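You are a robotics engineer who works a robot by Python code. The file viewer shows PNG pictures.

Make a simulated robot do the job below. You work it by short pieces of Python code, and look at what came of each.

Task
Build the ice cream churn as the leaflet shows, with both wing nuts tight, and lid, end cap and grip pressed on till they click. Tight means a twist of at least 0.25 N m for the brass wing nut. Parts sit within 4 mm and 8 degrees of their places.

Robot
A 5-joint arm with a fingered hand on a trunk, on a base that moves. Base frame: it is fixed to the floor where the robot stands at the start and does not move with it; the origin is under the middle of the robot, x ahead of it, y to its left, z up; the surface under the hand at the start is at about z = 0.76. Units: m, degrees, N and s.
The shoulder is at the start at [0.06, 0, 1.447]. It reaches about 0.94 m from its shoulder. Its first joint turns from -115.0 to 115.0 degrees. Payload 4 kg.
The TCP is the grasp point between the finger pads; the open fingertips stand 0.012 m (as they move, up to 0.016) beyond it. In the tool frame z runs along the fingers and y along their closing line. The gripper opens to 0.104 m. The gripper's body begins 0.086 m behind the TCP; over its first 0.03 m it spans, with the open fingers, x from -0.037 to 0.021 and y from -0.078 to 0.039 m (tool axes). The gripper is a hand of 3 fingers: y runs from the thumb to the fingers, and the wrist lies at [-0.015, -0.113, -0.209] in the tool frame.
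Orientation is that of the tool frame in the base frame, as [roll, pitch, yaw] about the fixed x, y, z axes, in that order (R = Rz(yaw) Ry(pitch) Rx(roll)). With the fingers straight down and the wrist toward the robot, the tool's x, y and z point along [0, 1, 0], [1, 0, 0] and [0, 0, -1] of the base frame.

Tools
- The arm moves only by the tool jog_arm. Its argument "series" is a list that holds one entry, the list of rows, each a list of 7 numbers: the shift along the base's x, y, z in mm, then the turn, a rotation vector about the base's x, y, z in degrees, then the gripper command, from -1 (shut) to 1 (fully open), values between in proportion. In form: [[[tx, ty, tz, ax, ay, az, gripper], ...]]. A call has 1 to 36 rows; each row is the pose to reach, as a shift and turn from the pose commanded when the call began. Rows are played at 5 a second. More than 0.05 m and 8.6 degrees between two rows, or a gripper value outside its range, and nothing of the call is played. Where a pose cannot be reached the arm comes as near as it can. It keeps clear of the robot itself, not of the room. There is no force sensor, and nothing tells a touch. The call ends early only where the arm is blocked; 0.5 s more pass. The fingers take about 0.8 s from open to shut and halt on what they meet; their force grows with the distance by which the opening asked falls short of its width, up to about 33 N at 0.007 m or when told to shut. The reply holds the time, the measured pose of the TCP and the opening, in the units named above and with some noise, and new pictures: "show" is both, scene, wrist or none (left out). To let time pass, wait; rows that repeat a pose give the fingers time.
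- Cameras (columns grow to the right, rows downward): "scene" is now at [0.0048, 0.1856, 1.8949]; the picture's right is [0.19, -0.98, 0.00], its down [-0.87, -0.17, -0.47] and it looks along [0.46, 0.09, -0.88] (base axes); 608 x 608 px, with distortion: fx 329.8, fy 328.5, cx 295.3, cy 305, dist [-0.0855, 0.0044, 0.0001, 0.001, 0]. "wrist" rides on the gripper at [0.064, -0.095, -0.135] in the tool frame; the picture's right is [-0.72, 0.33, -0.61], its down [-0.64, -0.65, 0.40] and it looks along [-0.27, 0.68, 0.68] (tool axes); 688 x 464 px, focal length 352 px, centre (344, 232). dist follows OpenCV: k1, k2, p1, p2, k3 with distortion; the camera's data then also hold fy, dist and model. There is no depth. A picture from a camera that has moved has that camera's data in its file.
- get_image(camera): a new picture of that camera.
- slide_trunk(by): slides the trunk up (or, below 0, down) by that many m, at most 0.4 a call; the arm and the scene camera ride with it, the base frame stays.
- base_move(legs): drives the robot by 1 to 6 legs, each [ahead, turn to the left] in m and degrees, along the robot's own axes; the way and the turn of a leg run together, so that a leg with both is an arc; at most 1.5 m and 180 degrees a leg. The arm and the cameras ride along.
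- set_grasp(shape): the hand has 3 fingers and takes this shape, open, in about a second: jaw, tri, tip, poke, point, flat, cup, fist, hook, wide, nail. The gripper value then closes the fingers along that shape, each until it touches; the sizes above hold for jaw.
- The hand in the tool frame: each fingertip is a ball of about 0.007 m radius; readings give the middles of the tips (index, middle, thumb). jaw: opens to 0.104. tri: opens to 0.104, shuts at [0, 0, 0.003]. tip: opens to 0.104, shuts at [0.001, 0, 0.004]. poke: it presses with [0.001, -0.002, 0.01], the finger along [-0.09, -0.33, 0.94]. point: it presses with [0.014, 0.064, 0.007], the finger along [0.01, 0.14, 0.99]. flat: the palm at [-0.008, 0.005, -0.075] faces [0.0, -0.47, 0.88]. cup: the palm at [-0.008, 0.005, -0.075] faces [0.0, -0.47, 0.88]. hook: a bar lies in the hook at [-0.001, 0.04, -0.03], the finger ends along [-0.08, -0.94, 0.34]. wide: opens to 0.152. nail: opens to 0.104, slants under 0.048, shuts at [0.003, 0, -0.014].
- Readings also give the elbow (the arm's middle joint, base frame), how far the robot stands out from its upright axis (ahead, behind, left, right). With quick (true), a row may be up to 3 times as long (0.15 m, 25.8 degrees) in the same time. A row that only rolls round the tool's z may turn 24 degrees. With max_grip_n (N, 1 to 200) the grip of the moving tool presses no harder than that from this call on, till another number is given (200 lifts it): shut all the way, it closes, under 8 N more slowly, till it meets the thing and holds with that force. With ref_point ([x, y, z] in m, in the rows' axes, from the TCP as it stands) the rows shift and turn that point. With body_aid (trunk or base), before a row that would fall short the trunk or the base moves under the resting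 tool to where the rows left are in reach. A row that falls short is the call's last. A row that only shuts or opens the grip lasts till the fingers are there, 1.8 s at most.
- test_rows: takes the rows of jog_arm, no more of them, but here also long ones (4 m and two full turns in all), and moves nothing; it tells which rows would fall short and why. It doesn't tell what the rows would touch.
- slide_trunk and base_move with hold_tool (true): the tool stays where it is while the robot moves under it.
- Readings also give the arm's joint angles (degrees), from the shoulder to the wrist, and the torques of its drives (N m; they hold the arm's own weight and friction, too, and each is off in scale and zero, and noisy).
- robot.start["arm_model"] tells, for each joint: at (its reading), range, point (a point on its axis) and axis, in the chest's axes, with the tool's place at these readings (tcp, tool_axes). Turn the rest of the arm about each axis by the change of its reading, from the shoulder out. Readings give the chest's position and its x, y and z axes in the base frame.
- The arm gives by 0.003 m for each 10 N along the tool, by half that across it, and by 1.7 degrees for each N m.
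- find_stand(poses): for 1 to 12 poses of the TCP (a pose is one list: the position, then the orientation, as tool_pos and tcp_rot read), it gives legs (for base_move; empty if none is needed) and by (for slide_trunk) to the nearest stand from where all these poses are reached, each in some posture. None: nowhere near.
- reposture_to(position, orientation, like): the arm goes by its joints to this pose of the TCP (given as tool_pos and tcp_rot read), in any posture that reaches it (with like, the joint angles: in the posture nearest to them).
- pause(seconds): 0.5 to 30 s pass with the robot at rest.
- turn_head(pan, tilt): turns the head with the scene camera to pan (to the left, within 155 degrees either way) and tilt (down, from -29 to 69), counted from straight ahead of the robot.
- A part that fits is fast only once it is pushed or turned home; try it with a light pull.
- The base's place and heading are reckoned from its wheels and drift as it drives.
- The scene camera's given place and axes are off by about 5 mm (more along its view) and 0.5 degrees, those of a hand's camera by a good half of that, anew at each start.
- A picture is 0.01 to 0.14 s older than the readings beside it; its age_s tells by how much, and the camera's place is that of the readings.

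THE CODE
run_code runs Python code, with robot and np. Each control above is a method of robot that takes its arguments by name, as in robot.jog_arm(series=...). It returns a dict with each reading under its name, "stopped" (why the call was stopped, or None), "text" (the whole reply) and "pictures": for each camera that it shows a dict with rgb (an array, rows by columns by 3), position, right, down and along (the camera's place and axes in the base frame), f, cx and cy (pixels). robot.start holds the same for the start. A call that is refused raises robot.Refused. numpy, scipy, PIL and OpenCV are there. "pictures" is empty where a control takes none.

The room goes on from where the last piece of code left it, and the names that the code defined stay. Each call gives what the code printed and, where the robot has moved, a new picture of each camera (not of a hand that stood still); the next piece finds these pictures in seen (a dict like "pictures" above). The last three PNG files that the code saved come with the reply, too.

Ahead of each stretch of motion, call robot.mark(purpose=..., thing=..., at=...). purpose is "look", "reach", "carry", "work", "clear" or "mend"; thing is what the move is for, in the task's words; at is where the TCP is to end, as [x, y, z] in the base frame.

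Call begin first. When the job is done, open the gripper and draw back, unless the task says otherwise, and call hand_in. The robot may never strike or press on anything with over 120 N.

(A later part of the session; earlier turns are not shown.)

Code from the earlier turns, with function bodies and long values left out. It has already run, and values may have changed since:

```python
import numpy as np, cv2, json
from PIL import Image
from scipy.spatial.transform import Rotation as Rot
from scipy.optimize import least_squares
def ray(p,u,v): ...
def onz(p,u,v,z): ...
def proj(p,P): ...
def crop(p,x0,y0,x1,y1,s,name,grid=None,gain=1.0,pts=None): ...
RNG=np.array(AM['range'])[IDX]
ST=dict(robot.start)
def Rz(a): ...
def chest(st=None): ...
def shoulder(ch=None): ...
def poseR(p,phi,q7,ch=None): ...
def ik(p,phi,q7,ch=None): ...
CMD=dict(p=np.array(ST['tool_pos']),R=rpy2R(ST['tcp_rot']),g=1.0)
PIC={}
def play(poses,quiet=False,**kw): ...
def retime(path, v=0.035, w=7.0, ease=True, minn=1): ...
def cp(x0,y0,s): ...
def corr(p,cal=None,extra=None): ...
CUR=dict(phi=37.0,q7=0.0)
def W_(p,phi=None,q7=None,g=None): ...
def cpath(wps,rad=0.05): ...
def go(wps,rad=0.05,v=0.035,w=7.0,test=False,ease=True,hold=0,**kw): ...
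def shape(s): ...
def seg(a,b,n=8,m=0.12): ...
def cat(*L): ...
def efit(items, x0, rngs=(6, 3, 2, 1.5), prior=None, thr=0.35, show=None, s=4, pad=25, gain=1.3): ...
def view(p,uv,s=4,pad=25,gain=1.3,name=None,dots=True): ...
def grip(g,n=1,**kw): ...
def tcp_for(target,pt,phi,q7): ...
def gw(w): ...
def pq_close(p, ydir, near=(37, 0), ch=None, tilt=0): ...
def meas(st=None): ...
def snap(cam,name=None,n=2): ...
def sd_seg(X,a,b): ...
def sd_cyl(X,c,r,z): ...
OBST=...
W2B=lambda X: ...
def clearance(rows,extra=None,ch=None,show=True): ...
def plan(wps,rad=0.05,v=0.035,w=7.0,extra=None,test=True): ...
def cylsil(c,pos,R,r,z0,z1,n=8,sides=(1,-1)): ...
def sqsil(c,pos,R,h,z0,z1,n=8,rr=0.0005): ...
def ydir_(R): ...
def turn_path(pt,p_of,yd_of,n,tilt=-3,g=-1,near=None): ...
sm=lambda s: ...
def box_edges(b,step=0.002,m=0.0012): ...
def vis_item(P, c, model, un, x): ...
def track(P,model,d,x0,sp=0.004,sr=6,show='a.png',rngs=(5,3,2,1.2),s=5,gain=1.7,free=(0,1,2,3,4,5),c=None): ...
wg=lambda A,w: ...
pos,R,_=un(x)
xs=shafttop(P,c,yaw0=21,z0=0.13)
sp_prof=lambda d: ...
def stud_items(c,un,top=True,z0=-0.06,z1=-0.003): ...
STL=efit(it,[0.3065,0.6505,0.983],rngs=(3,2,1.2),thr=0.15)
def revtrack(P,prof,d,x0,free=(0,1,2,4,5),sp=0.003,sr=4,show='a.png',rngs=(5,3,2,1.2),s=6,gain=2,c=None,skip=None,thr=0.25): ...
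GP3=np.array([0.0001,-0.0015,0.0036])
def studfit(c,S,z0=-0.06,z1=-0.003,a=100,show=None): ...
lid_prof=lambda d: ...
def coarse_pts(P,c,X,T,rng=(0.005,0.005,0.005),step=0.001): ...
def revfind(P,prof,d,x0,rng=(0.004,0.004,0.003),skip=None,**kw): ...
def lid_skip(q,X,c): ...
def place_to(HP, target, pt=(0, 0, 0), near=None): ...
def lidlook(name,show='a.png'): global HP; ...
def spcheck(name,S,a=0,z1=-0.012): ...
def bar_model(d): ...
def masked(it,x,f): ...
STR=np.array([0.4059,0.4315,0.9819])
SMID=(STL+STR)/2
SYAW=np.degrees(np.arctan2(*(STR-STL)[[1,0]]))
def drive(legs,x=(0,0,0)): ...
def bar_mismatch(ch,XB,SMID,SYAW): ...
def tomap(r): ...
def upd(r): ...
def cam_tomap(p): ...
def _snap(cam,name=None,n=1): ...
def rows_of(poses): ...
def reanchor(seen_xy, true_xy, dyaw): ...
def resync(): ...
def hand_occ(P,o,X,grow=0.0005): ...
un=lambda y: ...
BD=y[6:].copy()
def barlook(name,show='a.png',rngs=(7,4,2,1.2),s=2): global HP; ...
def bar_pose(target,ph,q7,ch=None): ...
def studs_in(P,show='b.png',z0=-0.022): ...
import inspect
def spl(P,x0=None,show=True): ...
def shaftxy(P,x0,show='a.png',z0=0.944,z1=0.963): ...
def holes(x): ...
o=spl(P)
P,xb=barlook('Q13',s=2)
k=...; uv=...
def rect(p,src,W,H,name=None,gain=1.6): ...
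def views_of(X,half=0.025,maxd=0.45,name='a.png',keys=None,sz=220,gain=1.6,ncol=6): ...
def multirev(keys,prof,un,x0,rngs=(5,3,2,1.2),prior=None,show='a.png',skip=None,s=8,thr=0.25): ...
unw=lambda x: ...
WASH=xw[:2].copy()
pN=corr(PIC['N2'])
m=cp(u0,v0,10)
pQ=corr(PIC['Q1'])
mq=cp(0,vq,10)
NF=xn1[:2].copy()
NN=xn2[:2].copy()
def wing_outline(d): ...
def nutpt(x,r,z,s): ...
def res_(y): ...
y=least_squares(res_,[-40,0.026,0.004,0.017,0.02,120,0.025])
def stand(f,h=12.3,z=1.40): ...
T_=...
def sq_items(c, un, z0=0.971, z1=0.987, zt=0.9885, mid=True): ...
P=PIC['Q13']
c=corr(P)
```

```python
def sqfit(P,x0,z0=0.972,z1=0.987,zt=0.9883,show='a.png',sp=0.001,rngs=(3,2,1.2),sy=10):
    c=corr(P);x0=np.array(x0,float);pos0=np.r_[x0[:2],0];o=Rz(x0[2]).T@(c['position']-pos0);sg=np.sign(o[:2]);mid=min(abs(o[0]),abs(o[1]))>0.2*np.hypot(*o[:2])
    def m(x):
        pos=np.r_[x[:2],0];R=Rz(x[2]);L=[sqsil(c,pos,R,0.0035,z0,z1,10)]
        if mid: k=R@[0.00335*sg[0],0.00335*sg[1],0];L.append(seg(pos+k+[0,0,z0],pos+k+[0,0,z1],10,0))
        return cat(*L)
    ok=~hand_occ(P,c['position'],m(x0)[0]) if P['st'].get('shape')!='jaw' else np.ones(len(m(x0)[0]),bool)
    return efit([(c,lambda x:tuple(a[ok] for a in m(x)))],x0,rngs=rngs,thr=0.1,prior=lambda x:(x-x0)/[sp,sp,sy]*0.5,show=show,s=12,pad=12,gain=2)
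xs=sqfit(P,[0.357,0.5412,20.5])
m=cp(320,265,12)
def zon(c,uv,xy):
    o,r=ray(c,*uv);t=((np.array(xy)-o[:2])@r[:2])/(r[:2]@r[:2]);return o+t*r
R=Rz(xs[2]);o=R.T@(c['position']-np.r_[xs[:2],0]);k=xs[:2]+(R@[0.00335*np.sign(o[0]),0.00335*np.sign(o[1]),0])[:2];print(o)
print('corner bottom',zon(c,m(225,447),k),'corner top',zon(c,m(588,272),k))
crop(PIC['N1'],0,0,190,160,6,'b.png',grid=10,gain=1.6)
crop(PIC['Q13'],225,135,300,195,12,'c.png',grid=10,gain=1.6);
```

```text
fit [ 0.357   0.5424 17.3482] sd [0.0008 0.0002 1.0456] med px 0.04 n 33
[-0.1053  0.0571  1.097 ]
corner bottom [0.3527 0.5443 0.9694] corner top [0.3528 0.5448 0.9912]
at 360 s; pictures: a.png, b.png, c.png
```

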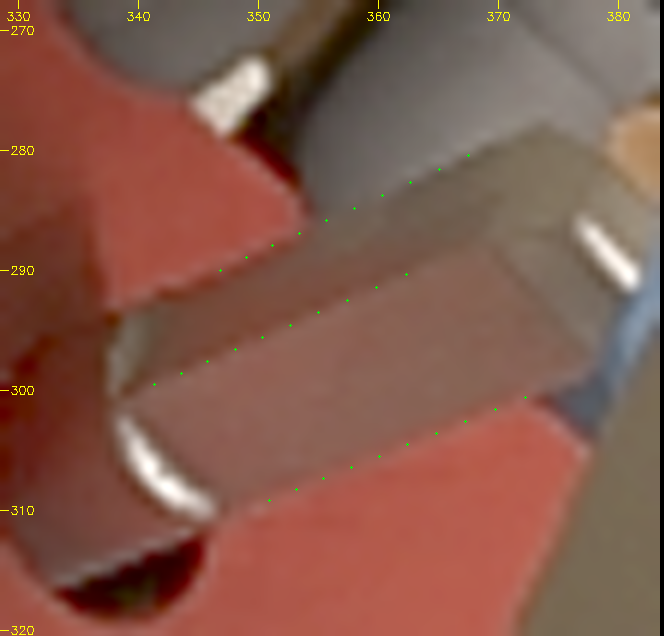

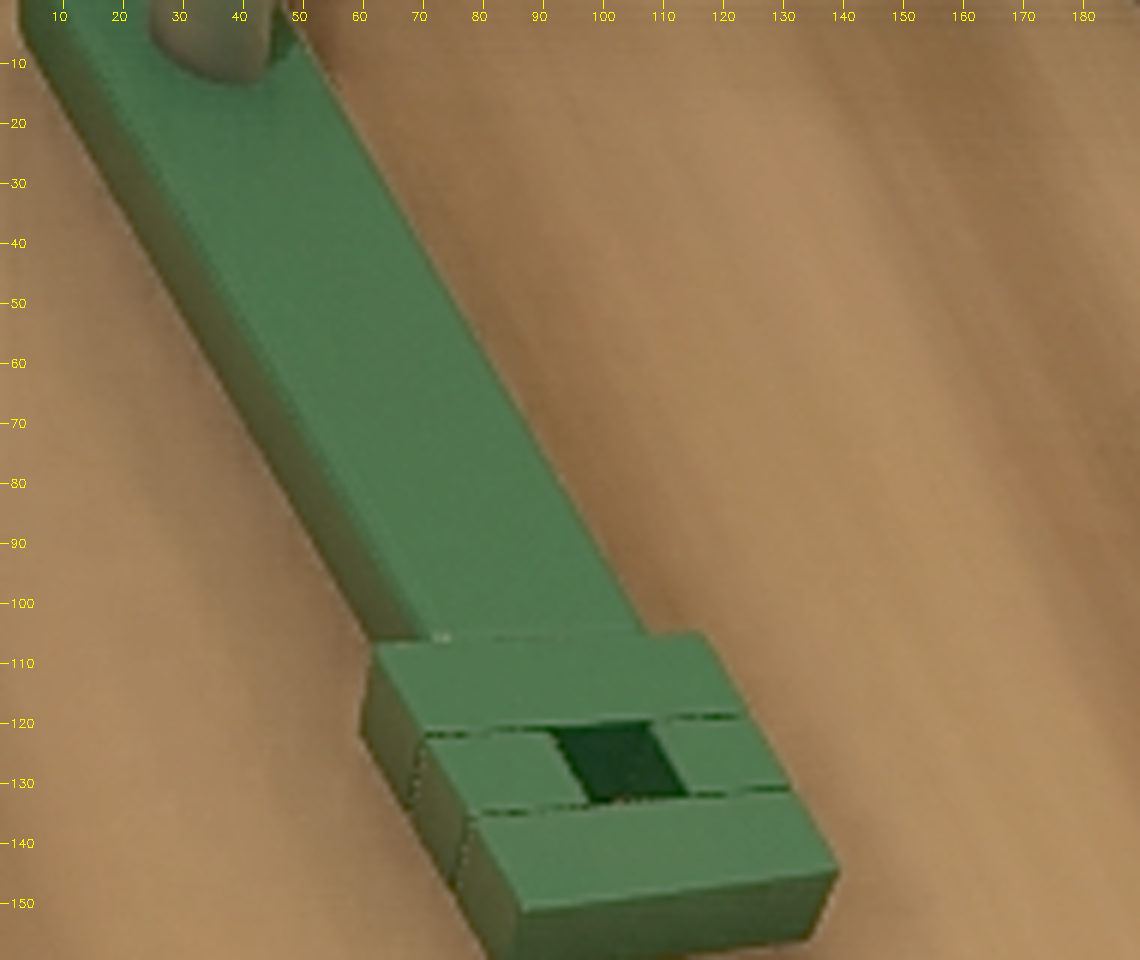

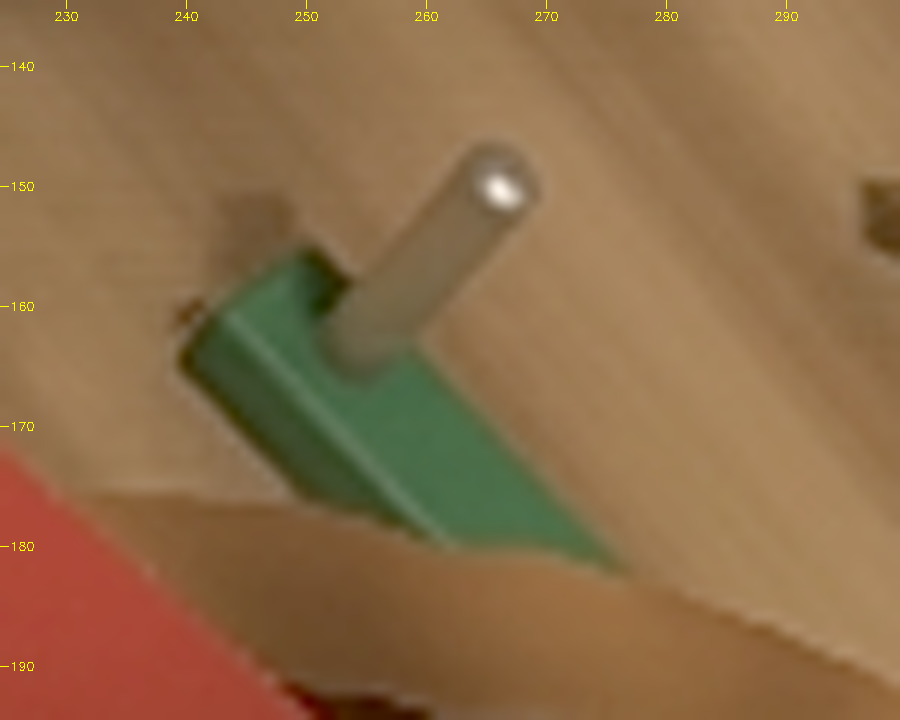

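```python
def shaft_wire(xy,yaw,zs=0.967,zt=0.988,ztop=0.991):
    pos=np.r_[xy,0];R=Rz(yaw);L=[]
    for h,z in((0.0035,zs),(0.0035,zt),(0.0019,ztop)):
        C=[pos+R@[i*h,j*h,z] for i,j in((1,1),(1,-1),(-1,-1),(-1,1))];L+=[seg(C[k],C[(k+1)%4],5,0) for k in range(4)]
    return cat(*L)[0]
ims=[]
for k in('N9','N11','N13','O4','Q7','Q8','Q10','Q11','Q12','Q13'):
    p=PIC[k];c=corr(p);xy=[0.3570,0.5420] if k[0]=='Q' else [0.3584,0.5421];X=shaft_wire(xy,19);uv=proj(c,X);u,v=uv.mean(0)
    if not(0<u<688 and 0<v<464): continue
    d=np.linalg.norm(c['position']-X.mean(0));r=int(0.024*352/d);x0,y0=max(0,int(u-r)),max(0,int(v-r));s=int(400/(2*r))
    im=crop(p,x0,y0,x0+2*r,y0+2*r,s,None,gain=1.9,pts=uv);im=np.pad(im,((0,400-im.shape[0]),(0,400-im.shape[1]),(0,0)));cv2.putText(im,k,(3,14),0,0.5,(255,255,0),1);ims.append(im)
while len(ims)%4: ims.append(ims[0]*0)
Image.fromarray(np.vstack([np.hstack(ims[i:i+4]) for i in range(0,len(ims),4)])).save('a.png')
```

```text
at 360 s; pictures: a.png
```

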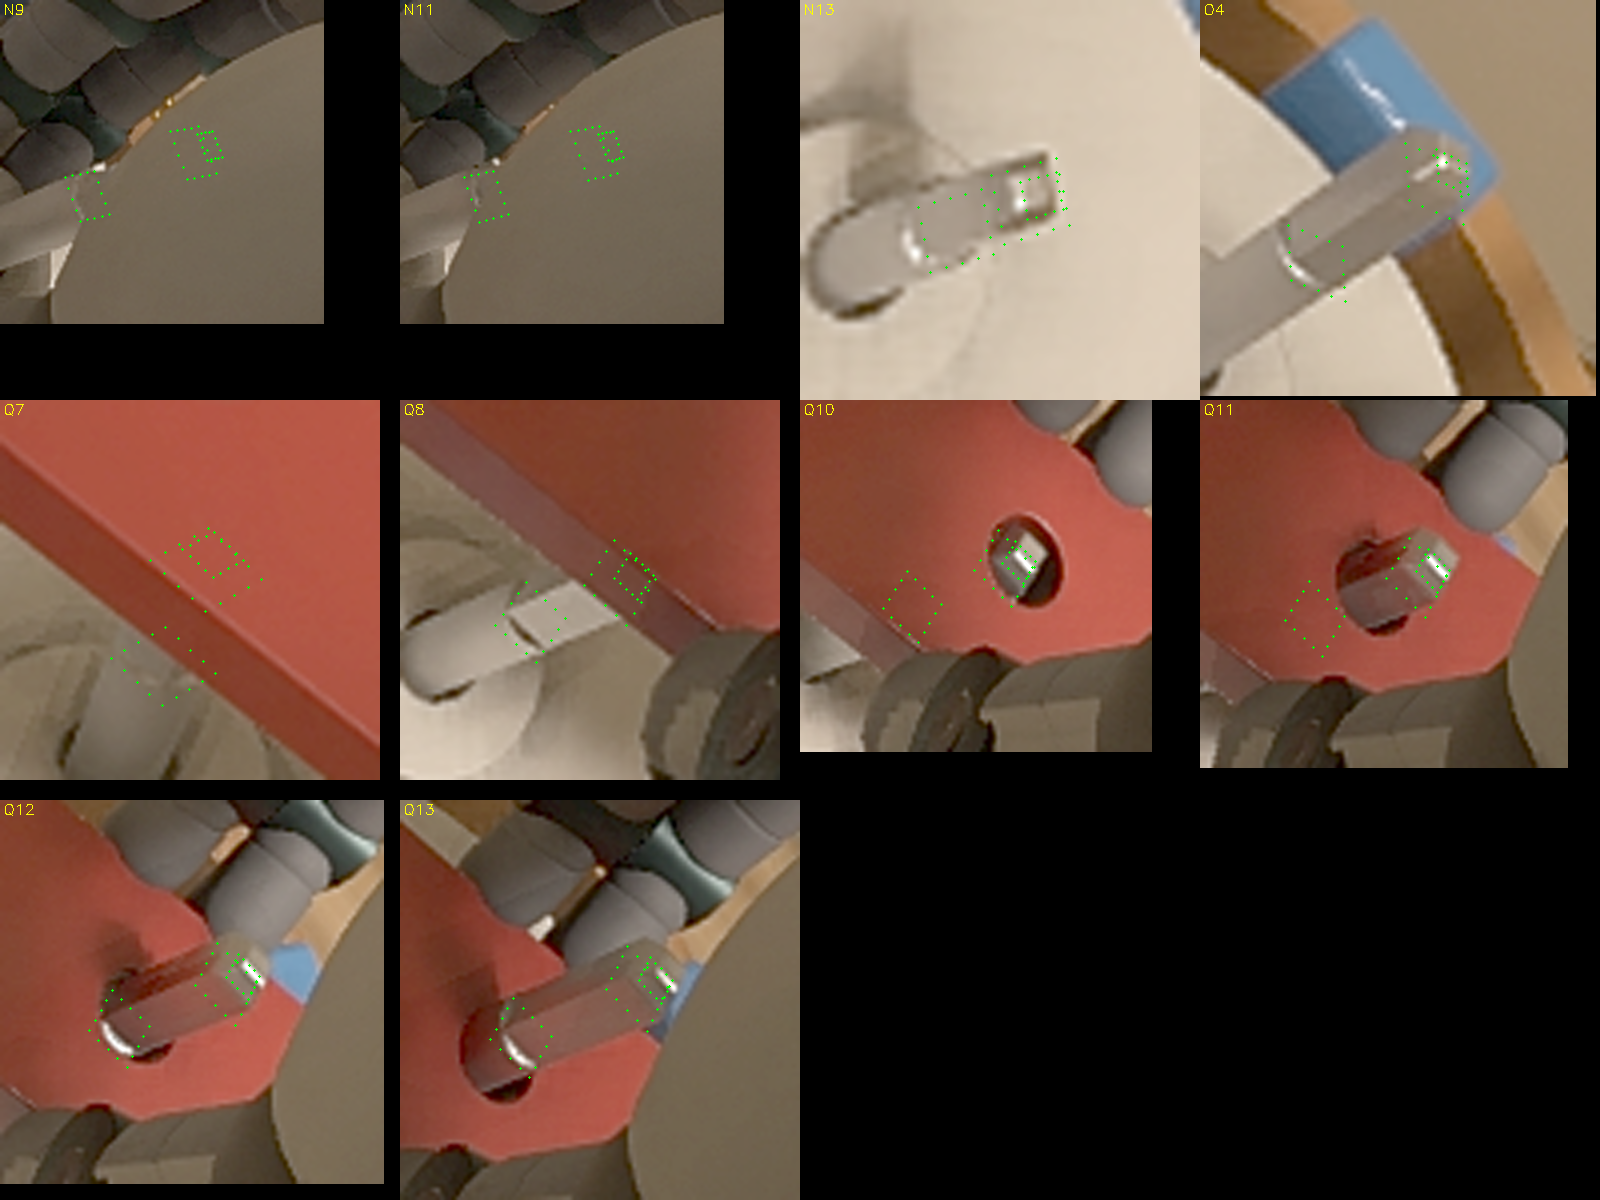

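```python
m=cp(0,0,6);cN=corr(PIC['N1'])
for h in(0.007,0.008,0.009):
    C=np.array([onz(cN,*m(*q),0.76+h) for q in((375,645),(702,632),(838,870),(522,910))]);H_=np.array([onz(cN,*m(*q),0.76+h) for q in((548,730),(650,722),(688,795),(592,802))])
    print(h,C.mean(0),[round(np.linalg.norm(C[i]-C[(i+1)%4]),4) for i in range(4)],[round(np.degrees(np.arctan2(*(C[i]-C[(i+1)%4])[[1,0]])),1) for i in range(4)],H_.mean(0),[round(np.linalg.norm(H_[i]-H_[(i+1)%4]),4) for i in range(4)],zon(cN,m(808,938),C[2,:2])[2])
def crank_model(d):
    # hub half, hub H, arm half width, arm H, arm end, pin offset, pin R, pin top, hole half ; origin: middle of the hub's underside, x along the arm
    hub=(np.array([0,0,d[1]/2]),(d[0],d[0],d[1]/2),np.eye(3));arm=(np.array([(d[0]+d[4])/2,0,d[3]/2]),((d[4]-d[0])/2,d[2],d[3]/2),np.eye(3))
    E=[]
    for b,ref in((hub,(0.012,0.012,0.004)),(arm,(0.036,0.008,0.004))):
        q,t=box_edges((np.zeros(3),ref,np.eye(3)),step=0.0018);E.append((q*np.array(b[1])/ref+b[0],t))
    C=[np.array([i*d[8],j*d[8],d[1]]) for i,j in((1,1),(1,-1),(-1,-1),(-1,1))];E+=[seg(C[k],C[(k+1)%4],4,0.2) for k in range(4)]
    return cat(*E),[hub,arm]
def pin_item(c,un):
    def m(x):
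        pos,R,d=un(x);return cylsil(c,pos+R[:,0]*d[5],R,d[6],d[3]+0.003,d[7]-0.004,10)
    return (c,m)
c13=corr(PIC['Q13']);m2=cp(225,135,12);a=onz(c13,*m2(365,350),0.768);print('pin foot',a,'top',zon(c13,m2(500,178),a[:2]),'end',onz(c13,*m2(268,283),0.768),onz(cN,*m(212,40),0.768))
```

```text
0.007 [0.5463 0.6419 0.767 ] [np.float64(0.0261), np.float64(0.0264), np.float64(0.0263), np.float64(0.0264)] [np.float64(-161.6), np.float64(107.5), np.float64(18.4), np.float64(-72.8)] [0.5466 0.642  0.767 ] [np.float64(0.0083), np.float64(0.0078), np.float64(0.0078), np.float64(0.0075)] 0.7555991997019432
0.008 [0.5461 0.6411 0.768 ] [np.float64(0.026), np.float64(0.0263), np.float64(0.0261), np.float64(0.0263)] [np.float64(-161.6), np.float64(107.5), np.float64(18.4), np.float64(-72.8)] [0.5463 0.6413 0.768 ] [np.float64(0.0083), np.float64(0.0078), np.float64(0.0078), np.float64(0.0075)] 0.7566621861579981
0.009 [0.5459 0.6403 0.769 ] [np.float64(0.0258), np.float64(0.0261), np.float64(0.026), np.float64(0.0261)] [np.float64(-161.6), np.float64(107.5), np.float64(18.4), np.float64(-72.8)] [0.5461 0.6405 0.769 ] [np.float64(0.0082), np.float64(0.0077), np.float64(0.0077), np.float64(0.0074)] 0.7577251726140528
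pin foot [0.5288 0.7115 0.768 ] top [0.5284 0.7123 0.7989] end [0.5221 0.7209 0.768 ] [0.5232 0.715  0.768 ]
at 360 s; pictures: none, as the robot has not moved
```

```python
views_of([0.535,0.68,0.775],half=0.075,maxd=0.55,name='b.png',sz=260,ncol=6)
unc=lambda x:(np.array([x[0],x[1],0.760]),Rz(x[2]),x[3:])
x=np.array([0.5455,0.6388,107.8,0.013,0.011,0.009,0.011,0.088,0.077,0.004,0.042,0.004])
def cr_items(keys,x,pins=()):
    its=[vis_item(PIC[k],corr(PIC[k]),crank_model,unc,x) for k in keys];return its+[pin_item(corr(PIC[k]),unc) for k in pins]
x0=x.copy()
for k in range(2): x=efit(cr_items(['N1','N4','G5'],x,['G5']),x,rngs=(4,3,2,1.2),prior=lambda y:(y-x0)/np.r_[0.005,0.005,3,[0.003]*9]*0.5,show='a.png',s=4,pad=10,gain=1.6)
```

```text
['C5', 'E3', 'E4', 'E5', 'E6', 'E7', 'F4', 'F5', 'F6', 'F7', 'G3', 'G4', 'G5', 'G6', 'G7', 'G8', 'G9', 'G10', 'H6', 'H7', 'H8', 'H9', 'H10', 'H11', 'H12', 'H11b', 'I3', 'I4', 'I5', 'I6', 'I7', 'J1', 'J2', 'J3', 'J4', 'J5', 'J6', 'K3', 'K4', 'K5', 'K6', 'N1', 'N5', 'O4', 'O5', 'O6', 'Q7', 'Q8', 'Q9', 'Q10', 'Q11', 'Q12', 'Q13']
fit [  0.5455   0.6387 108.1649   0.013    0.0115   0.0084   0.0113   0.0861   0.0739   0.004    0.042    0.004 ] sd [0.     0.0001 0.0543 0.     0.0001 0.     0.0001 0.0003 0.0002 0.0001 0.003  0.0001] med px 0.23 n 601
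fit [  0.5455   0.6387 108.1625   0.013    0.0115   0.0084   0.0113   0.0861   0.0739   0.004    0.042    0.004 ] sd [0.     0.0001 0.0544 0.     0.0001 0.     0.0001 0.0003 0.0002 0.0001 0.003  0.0001] med px 0.23 n 599
at 360 s; pictures: a.png
```

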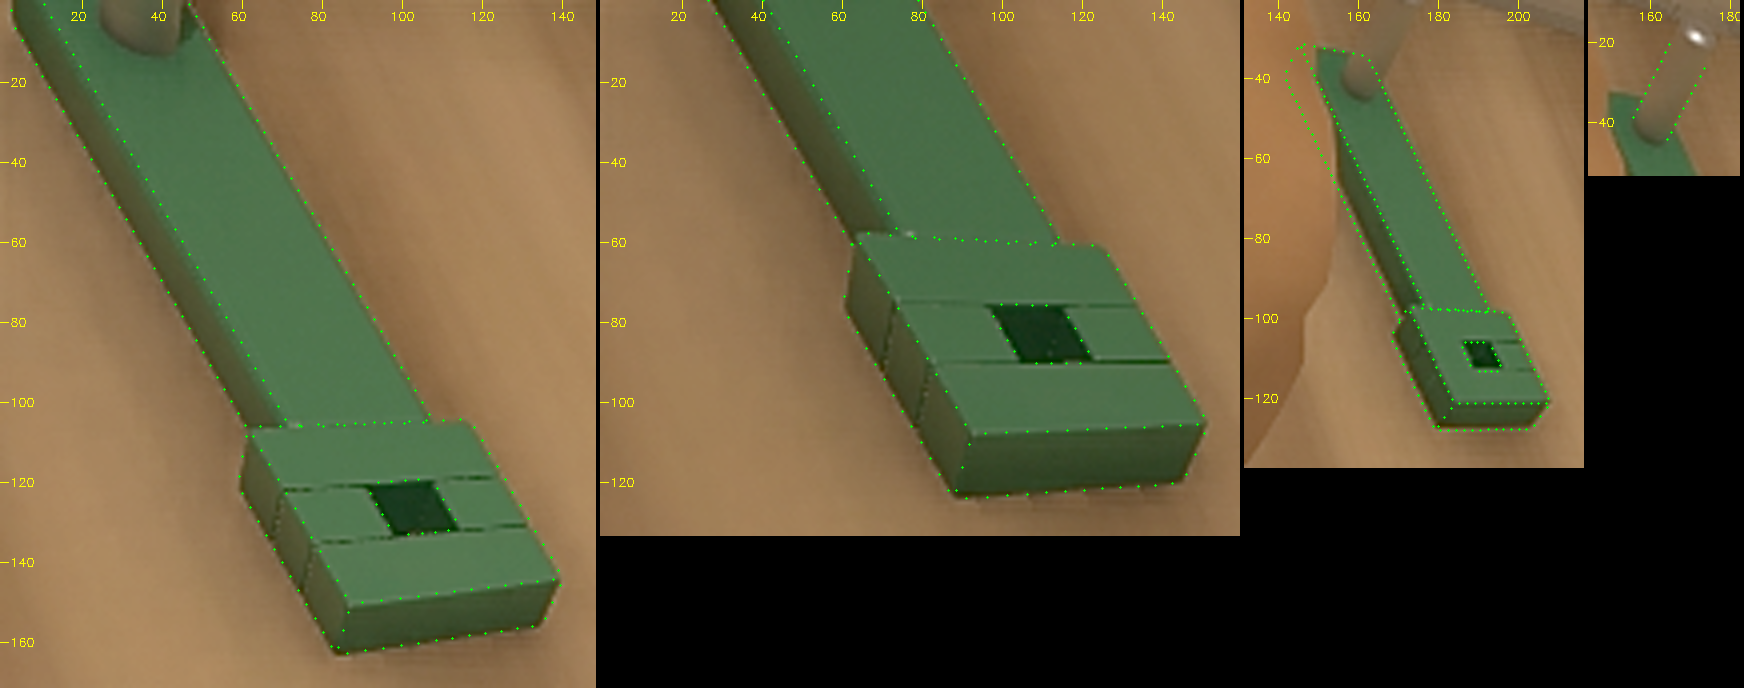

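```python
CRK=x[:3].copy();CD=np.array([0.013,0.0114,0.0084,0.0113,0.0861,0.0739,0.004,0.040,0.004])
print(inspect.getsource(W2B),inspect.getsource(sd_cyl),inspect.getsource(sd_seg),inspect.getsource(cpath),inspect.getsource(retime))
def sd_box(X,c,h,yaw):
    q=np.abs((X-c)@Rz(yaw))-h;return np.linalg.norm(np.maximum(q,0),axis=1)+np.minimum(q.max(1),0)
OBST['bar']=lambda X:sd_box(X,np.r_[SMID[:2],0.957],np.array([0.1376,0.019,0.0046]),SYAW)
SH=np.array([0.3572,0.5422])
a0=pq_close([*SH,0.985],63,near=(50,-50),tilt=-3);print(a0)
p0=tcp_for([*SH,0.982],GP3,*a0)
rows,aend=turn_path(GP3,lambda s:[*SH,0.982],lambda s:63-85*s,24,near=tuple(a0));print(aend)
clearance(wg([(p0,poseR(p0,*a0)[0],0)]+rows,0.008));print([np.round(ik(r[0],*pq_close(r[0],ydir_(r[1]),near=(50,-50 if i<10 else 50),tilt=-3))).tolist() for i,r in enumerate(rows) if i%4==3])
print([round(Rot.from_matrix(rows[i+1][1]@rows[i][1].T).magnitude()*57.3,1) for i in range(23)])
```

```text
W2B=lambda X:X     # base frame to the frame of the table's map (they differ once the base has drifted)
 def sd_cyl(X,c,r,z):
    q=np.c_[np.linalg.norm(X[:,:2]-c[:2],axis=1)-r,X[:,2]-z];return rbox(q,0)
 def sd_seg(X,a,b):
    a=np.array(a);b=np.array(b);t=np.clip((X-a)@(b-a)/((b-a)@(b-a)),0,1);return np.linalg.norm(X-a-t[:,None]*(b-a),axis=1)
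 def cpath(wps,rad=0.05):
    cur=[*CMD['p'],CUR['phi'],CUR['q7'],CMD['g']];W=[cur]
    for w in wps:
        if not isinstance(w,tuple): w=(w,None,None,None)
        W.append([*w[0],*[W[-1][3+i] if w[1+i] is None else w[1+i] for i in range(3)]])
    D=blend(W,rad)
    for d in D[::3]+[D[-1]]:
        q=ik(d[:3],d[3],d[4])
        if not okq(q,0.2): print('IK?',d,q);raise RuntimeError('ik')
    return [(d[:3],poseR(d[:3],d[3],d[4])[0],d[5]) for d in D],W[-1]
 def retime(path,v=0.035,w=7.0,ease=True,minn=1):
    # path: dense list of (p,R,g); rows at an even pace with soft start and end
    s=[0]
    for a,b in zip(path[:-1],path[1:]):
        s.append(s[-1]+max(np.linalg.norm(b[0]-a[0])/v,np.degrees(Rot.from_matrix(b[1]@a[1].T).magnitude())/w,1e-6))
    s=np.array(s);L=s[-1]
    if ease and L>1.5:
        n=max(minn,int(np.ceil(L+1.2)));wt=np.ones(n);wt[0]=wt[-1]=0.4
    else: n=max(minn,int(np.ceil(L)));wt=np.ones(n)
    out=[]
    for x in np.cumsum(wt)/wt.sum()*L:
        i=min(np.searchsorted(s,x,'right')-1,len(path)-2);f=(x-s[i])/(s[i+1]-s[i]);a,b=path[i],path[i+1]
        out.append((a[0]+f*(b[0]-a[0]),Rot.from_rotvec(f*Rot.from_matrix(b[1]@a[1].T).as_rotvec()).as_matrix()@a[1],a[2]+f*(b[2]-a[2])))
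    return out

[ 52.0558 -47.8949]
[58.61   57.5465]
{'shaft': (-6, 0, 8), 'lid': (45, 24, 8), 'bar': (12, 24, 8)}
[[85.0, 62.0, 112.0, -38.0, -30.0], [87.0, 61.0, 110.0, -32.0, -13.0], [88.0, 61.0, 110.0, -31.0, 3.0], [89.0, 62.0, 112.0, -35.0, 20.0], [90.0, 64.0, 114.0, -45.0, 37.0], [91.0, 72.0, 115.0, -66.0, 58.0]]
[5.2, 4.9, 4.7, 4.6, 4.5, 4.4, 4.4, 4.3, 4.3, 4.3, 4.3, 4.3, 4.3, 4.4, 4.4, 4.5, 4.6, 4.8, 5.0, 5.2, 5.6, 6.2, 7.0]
at 360 s; pictures: none, as the robot has not moved
```

```python
robot.mark(purpose='clear',thing='red bar',at=[0.358,0.544,1.025])
p0=CMD['p'].copy();R=CMD['R']
play([(p0+[0,0,0.0005],R,gw(0.05)),(p0+[0,0,0.003],R,gw(0.06)),(p0+[0,0,0.022],R,gw(0.08)),(p0+[0,0,0.048],R,gw(0.095)),(p0+[0,0,0.060],R,1.0)])
shape('tip');P=snap('wrist','R1')
xb=track(P,bar_model,BD,xb,sp=0.003,sr=2,s=2,gain=1.6,rngs=(5,3,2,1.2),show='a.png');print(xb)
xs=sqfit(P,[0.357,0.5422,19],show='b.png')
```

```text
t 362.2 tcp [0.3554 0.5437 1.0231] err mm [-2.9 -0.7 -0.3] rot [-0.   0.2 -0. ] w 0.1037 q [ 87.4  54.2 113.1 -25.1  -1.2] phi 37.8 tq [  0.35 -17.21  -1.95  -0.74   0.  ] ch [-0.1012, 0.26385, 1.4007] stop None
tip 0.1025 [[0.0012, 0.0568, 0.0028], [-0.0091, -0.0025, -0.0418], [0.0004, -0.0602, 0.0022]]
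fit [  0.3564   0.5414   0.9614 -65.6849  -0.0018   0.0096] sd [0.0001 0.0001 0.0001 0.0488 0.0017 0.0035] med px 0.15 n 277
fit [  0.3564   0.5414   0.9614 -65.6823  -0.0018   0.0096] sd [0.0001 0.0001 0.0001 0.0492 0.0017 0.0036] med px 0.15 n 276
[  0.3564   0.5414   0.9614 -65.6823  -0.0018   0.0096]
fit [ 0.357   0.5427 17.5247] sd [0.0009 0.0002 1.3091] med px 0.06 n 33
at 363 s; pictures: scene, wrist, a.png, b.png
```

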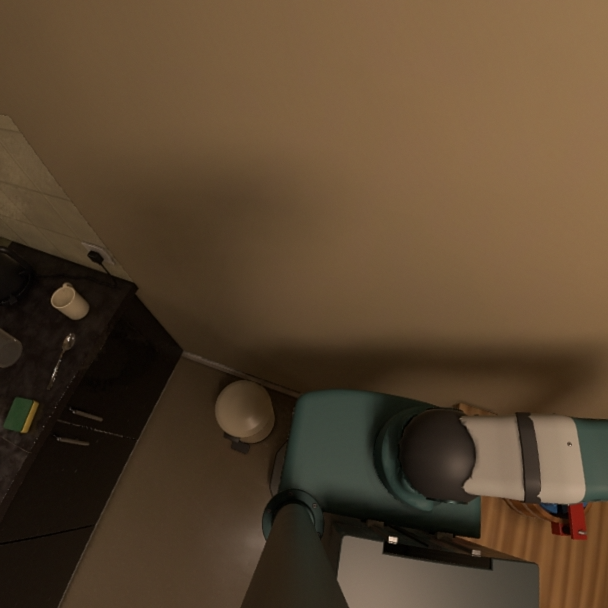

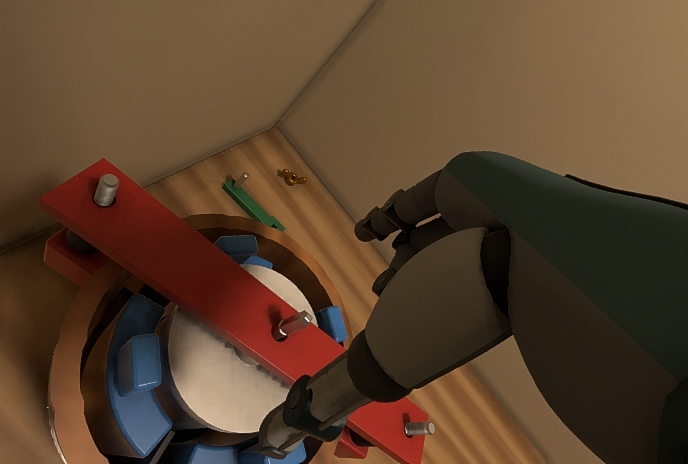

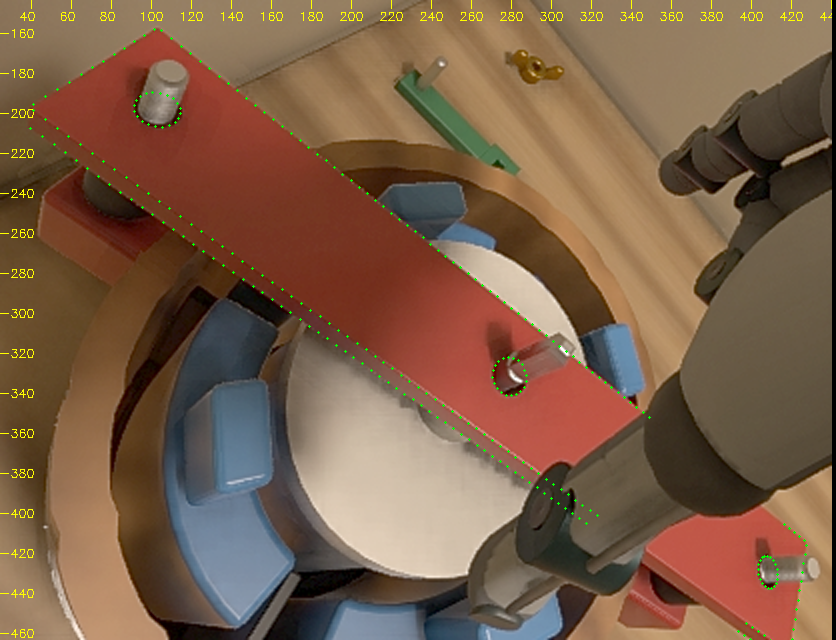

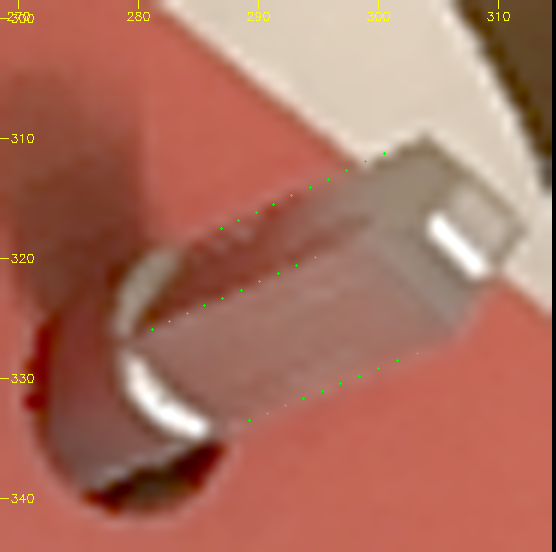

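```python
SH=np.array([0.3570,0.5424]);ZP=0.9825
a0=pq_close([*SH,0.985],62.5,near=(50,-50),tilt=-3);p0=tcp_for([*SH,ZP],GP3,*a0)
robot.mark(purpose='reach',thing='shaft',at=p0.tolist())
wps=[W_(p0+[0,0,0.022],*a0,gw(0.034)),W_(p0,g=gw(0.03))]
plan(wps,rad=0.012,v=0.02);go(wps,rad=0.012,v=0.02)
P=snap('wrist','R2');xs=sqfit(P,[*SH,17.5],show='b.png');p_,R_=meas();print('pinch point',p_+R_@GP3,ST['fingertips'])
```

```text
{'shaft': (5, 8, 8), 'can': (56, 8, 8), 'tabs': (53, 8, 0), 'lid': (45, 8, 8), 'bar': (12, 8, 8)}
9 rows; every row is in reach
t 365.4 tcp [0.3544 0.5448 0.9846] err mm [-1.4  0.3 -1. ] rot [-0.   0.2  0.1] w 0.0323 q [ 84.   64.5 114.7 -50.7 -47.1] phi 51.5 tq [  0.07 -17.83  -0.27  -0.8    0.06] ch [-0.1012, 0.26385, 1.4007] stop None
fit [ 0.3571  0.542  15.6833] sd [0.001  0.0002 1.431 ] med px 0.14 n 23
pinch point [0.3556 0.5427 0.9815] [[0.0002, 0.022, 0.0035], [-0.0097, -0.0027, -0.048], [0.0005, -0.0232, 0.0028]]
at 365 s; pictures: scene, wrist, b.png
```

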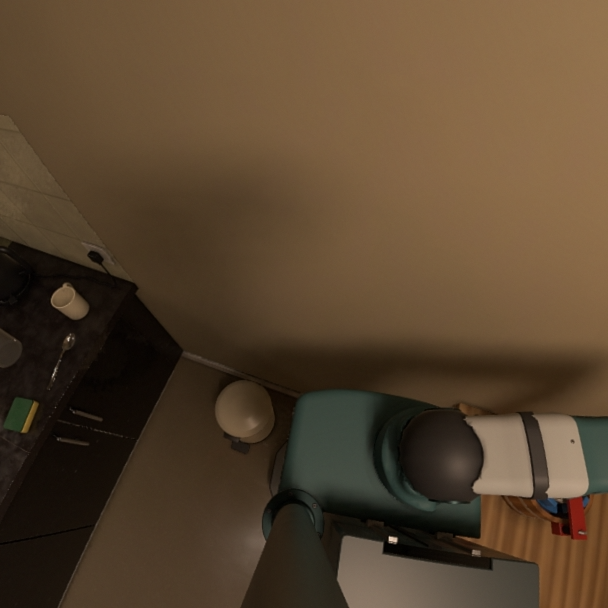

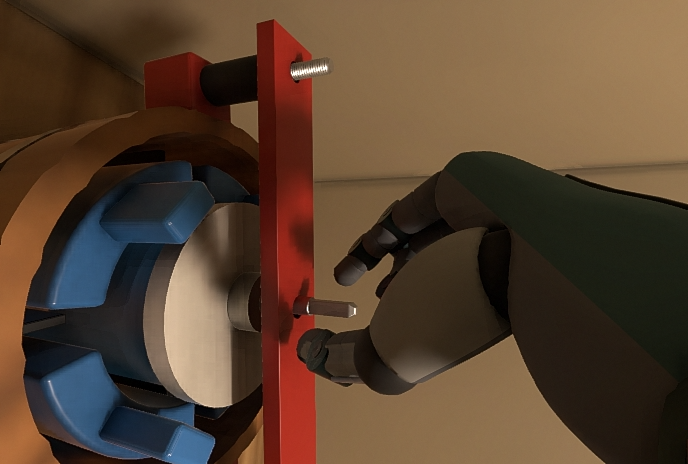

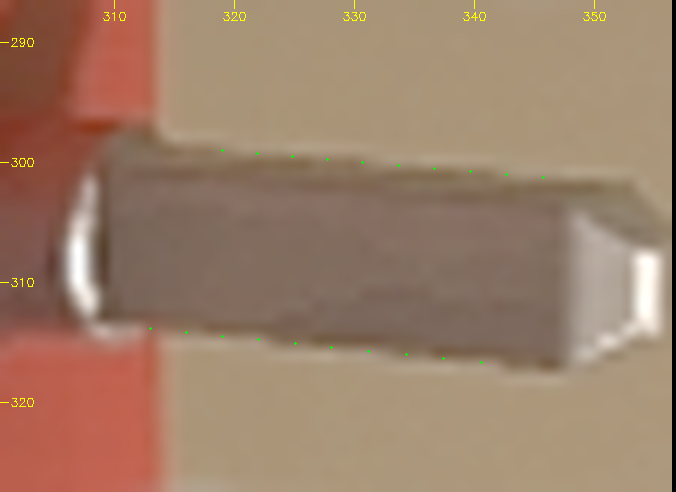

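```python
c=corr(P);print('shoulder',zon(c,(309.5,307),SH-0.0035*np.array([0.95,0.3]))[2],'taper',zon(c,(348,310),SH-0.0035*np.array([0.95,0.3]))[2],'top',zon(c,(355.3,311),SH-0.0019*np.array([0.95,0.3]))[2])
crop(P,280,45,345,95,12,'c.png',grid=10,gain=1.5)
robot.mark(purpose='work',thing='shaft',at=[*SH,0.986])
off=np.array([0.0014,-0.0002,0.0005])
play([(CMD['p']+off,CMD['R'],gw(0.018))],quiet=True)
grip(-1,max_grip_n=5);print(ST['fingertips'])
P=snap('wrist','R3');crop(P,290,265,400,365,7,'a.png',gain=1.8);p_,R_=meas();print('pinch point',p_+R_@GP3)
```

```text
shoulder 0.9700016159817725 taper 0.9908371942084527 top 0.9940600981010976
t 367.4 tcp [0.3553 0.5445 0.9853] err mm [-2.   0.1 -0.8] rot [-0.1  0.3  0. ] w 0.0005 q [ 84.1  64.5 114.5 -50.4 -47.1] phi 51.4 tq [  0.65 -17.44  -0.39  -0.92   0.01] ch [-0.1012, 0.26385, 1.4007] stop None
[[0.0007, 0.0086, 0.0048], [-0.009, -0.0037, -0.0504], [0.0, -0.0112, 0.0028]]
pinch point [0.3564 0.5423 0.9822]
at 367 s; pictures: scene, wrist, c.png, a.png
```

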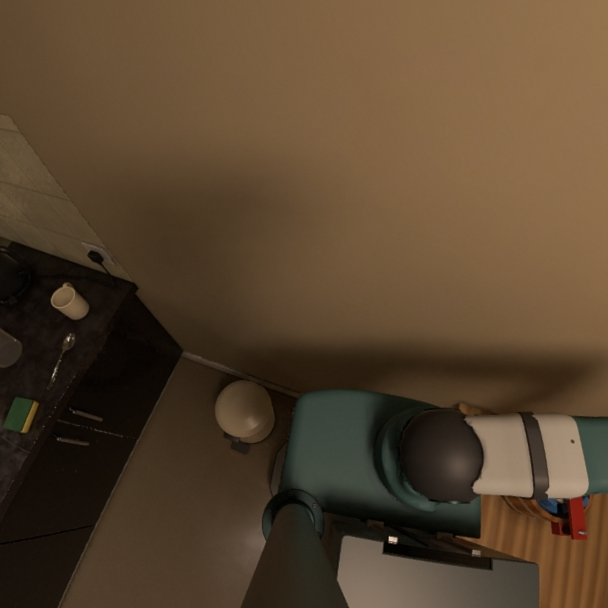

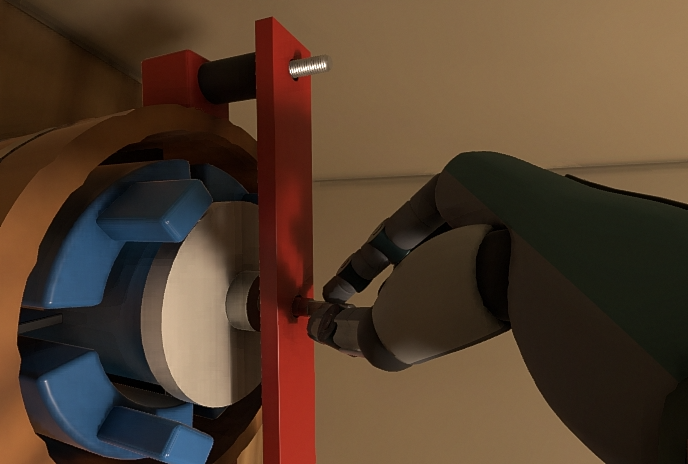

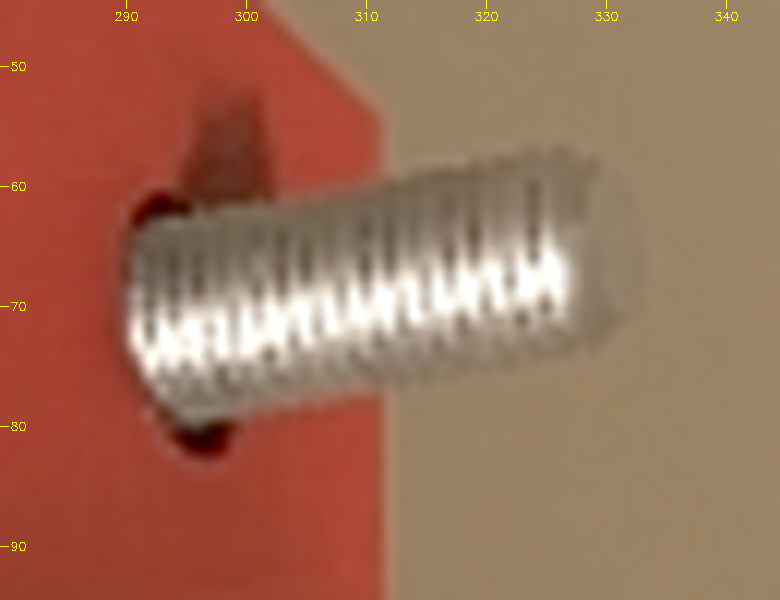

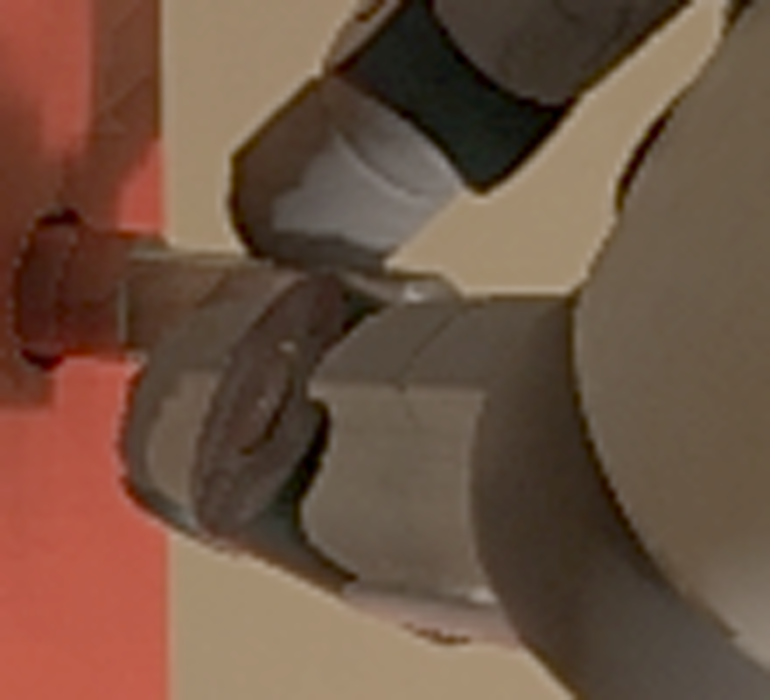

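```python
ims=[]
for k in('R2','R3'):
    p=PIC[k];c=corr(p);ims.append(crop(p,288,285,335,328,16,None,gain=2.3,grid=10));print(k,np.degrees(np.arctan2(*(np.r_[SH,0]-c['position'])[[1,0]])),c['position'])
Image.fromarray(np.hstack(ims)).save('a.png')
for k in PIC:
    st=PIC[k].get('st')
    if st and k[0] in 'HIJ' and 'fingertips' in st:
        f=np.array(st['fingertips']);g=np.linalg.norm(f[0]-f[2])-0.014
        if g<0.012: print(k,st.get('shape'),st.get('width'),round(g,4))
```

```text
R2 8.816809448801985 [0.1916 0.5167 1.0516]
R3 8.894277077651203 [0.1926 0.5167 1.0526]
H3 tip 0.0044 0.0025
H4 tip 0.0001 0.0023
H5 tip 0.0001 0.0023
H6 tip 0.0001 0.0027
H7 tip 0.0001 0.0027
H8 tip 0.0001 0.0027
H9 tip 0.0001 0.0033
H10 tip 0.0001 0.0023
H11 tip 0.0001 0.0023
at 367 s; pictures: a.png
```

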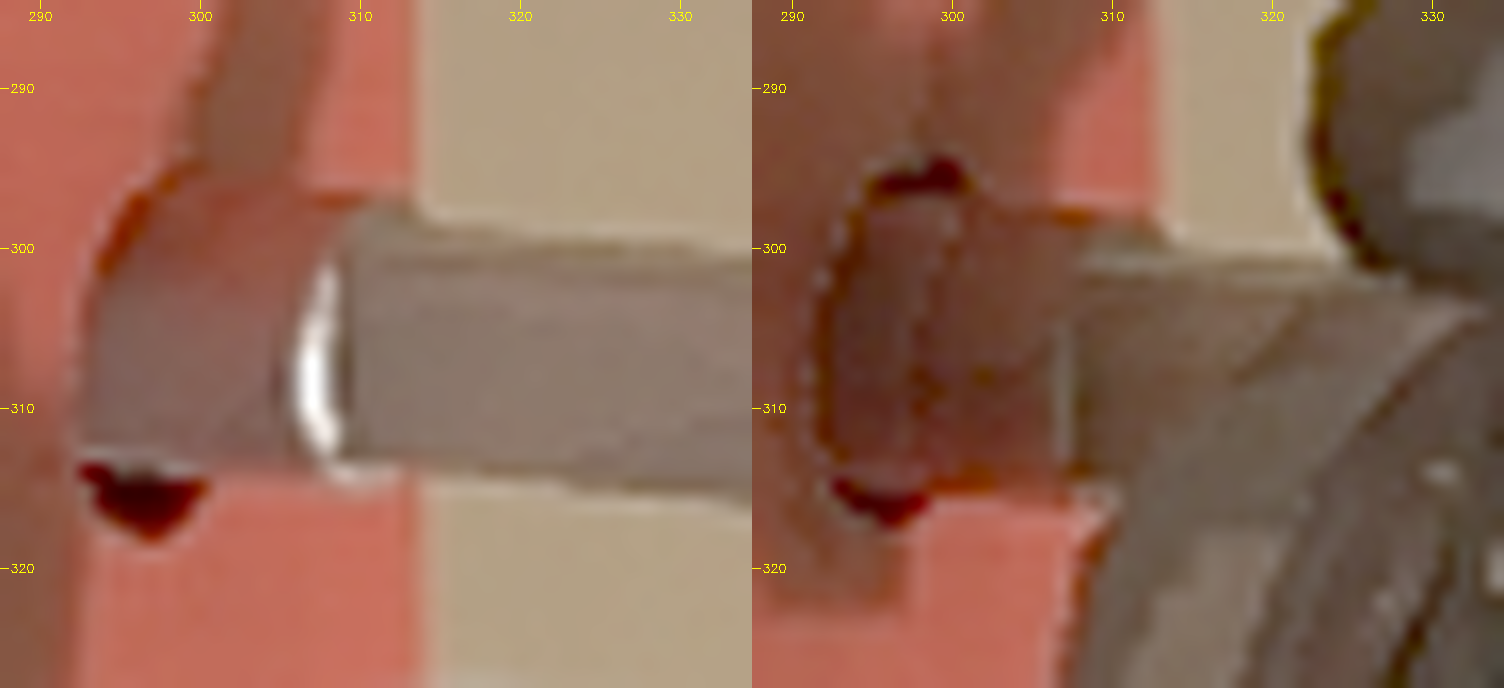

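```python
rows,aend=turn_path(GP3,lambda s:np.r_[SH,ZP]+off+np.array([0.0004,0,0])*s,lambda s:62.5-80*(0.5*s+0.5*sm(s)),20,near=(CUR['phi'],CUR['q7']))
print(max(Rot.from_matrix(rows[i+1][1]@rows[i][1].T).magnitude()*57.3 for i in range(19)))
play(rows);CUR['phi'],CUR['q7']=aend
P=snap('wrist','R4');p_,R_=meas();print('pinch point',p_+R_@GP3,ST['fingertips'],ydir_(R_));crop(P,290,265,400,365,7,'a.png',gain=1.8);
```

```text
6.055483942903052
t 371.9 tcp [0.3591 0.5401 0.986 ] err mm [-0.3  0.5  0.1] rot [ 0.1 -0.2 -0. ] w 0.0 q [ 90.4  68.5 115.1 -57.5  50.5] phi 53.9 tq [  2.37 -15.06   2.19  -0.22  -0.17] ch [-0.10171, 0.26413, 1.4004] stop None
pinch point [0.3585 0.5427 0.9831] [[0.0027, 0.0035, 0.004], [-0.0088, -0.003, -0.0568], [0.0027, -0.0068, 0.0038]] -17.54894043539304
at 372 s; pictures: scene, wrist, a.png
```

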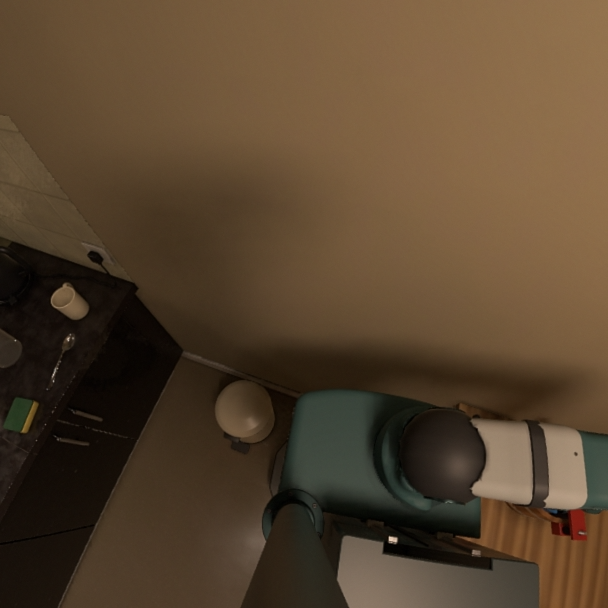

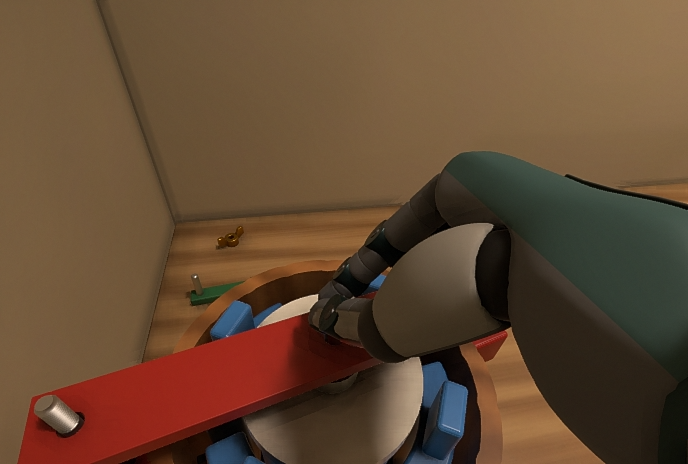

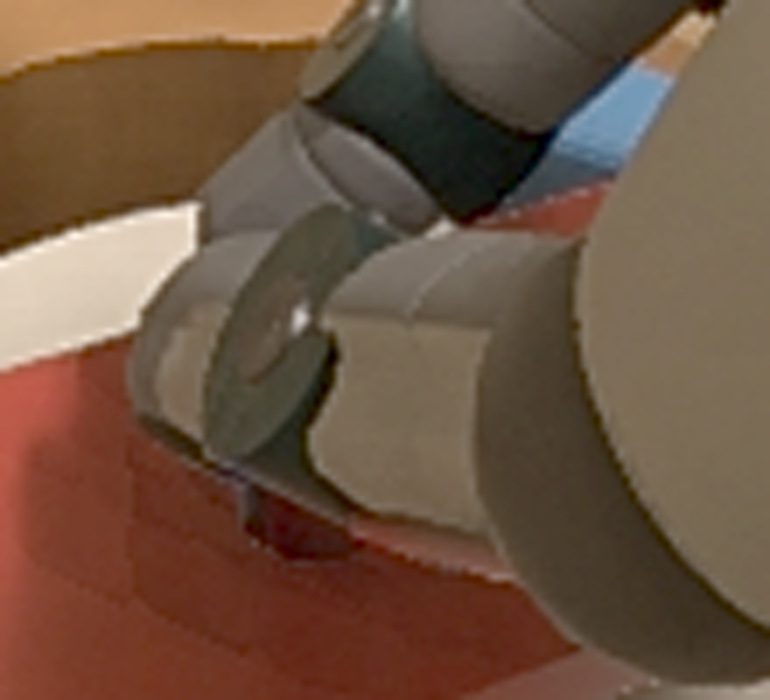

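```python
robot.mark(purpose='clear',thing='shaft',at=[0.357,0.54,1.03])
p0=CMD['p'].copy();R=CMD['R'];ex=R[:,0];print(ex)
play([(p0+0.002*ex,R,gw(0.016)),(p0+0.003*ex+[0,0,0.002],R,gw(0.034))],quiet=True)
go([W_(p0+0.003*ex+[0,0,0.025],CUR['phi']-4,CUR['q7']-10,gw(0.05))],v=0.012)
P=snap('wrist','R5');c=corr(P);view(c,proj(c,shaft_wire(SH,0)),s=12,pad=14,gain=2,name='a.png',dots=False);print(np.degrees(np.arctan2(*(np.r_[SH,0]-c['position'])[[1,0]])))
```

```text
[0.2048 0.7577 0.6196]
t 374.3 tcp [0.3565 0.5435 1.0119] err mm [-3.5  1.7 -0.8] rot [ 0.1 -0.2  0.1] w 0.0484 q [ 89.7  61.3 117.7 -48.8  40.5] phi 49.8 tq [  0.37 -17.15  -0.88  -0.87  -0.01] ch [-0.10158, 0.26344, 1.4012] stop None
-5.923333632154183
at 374 s; pictures: scene, wrist, a.png
```

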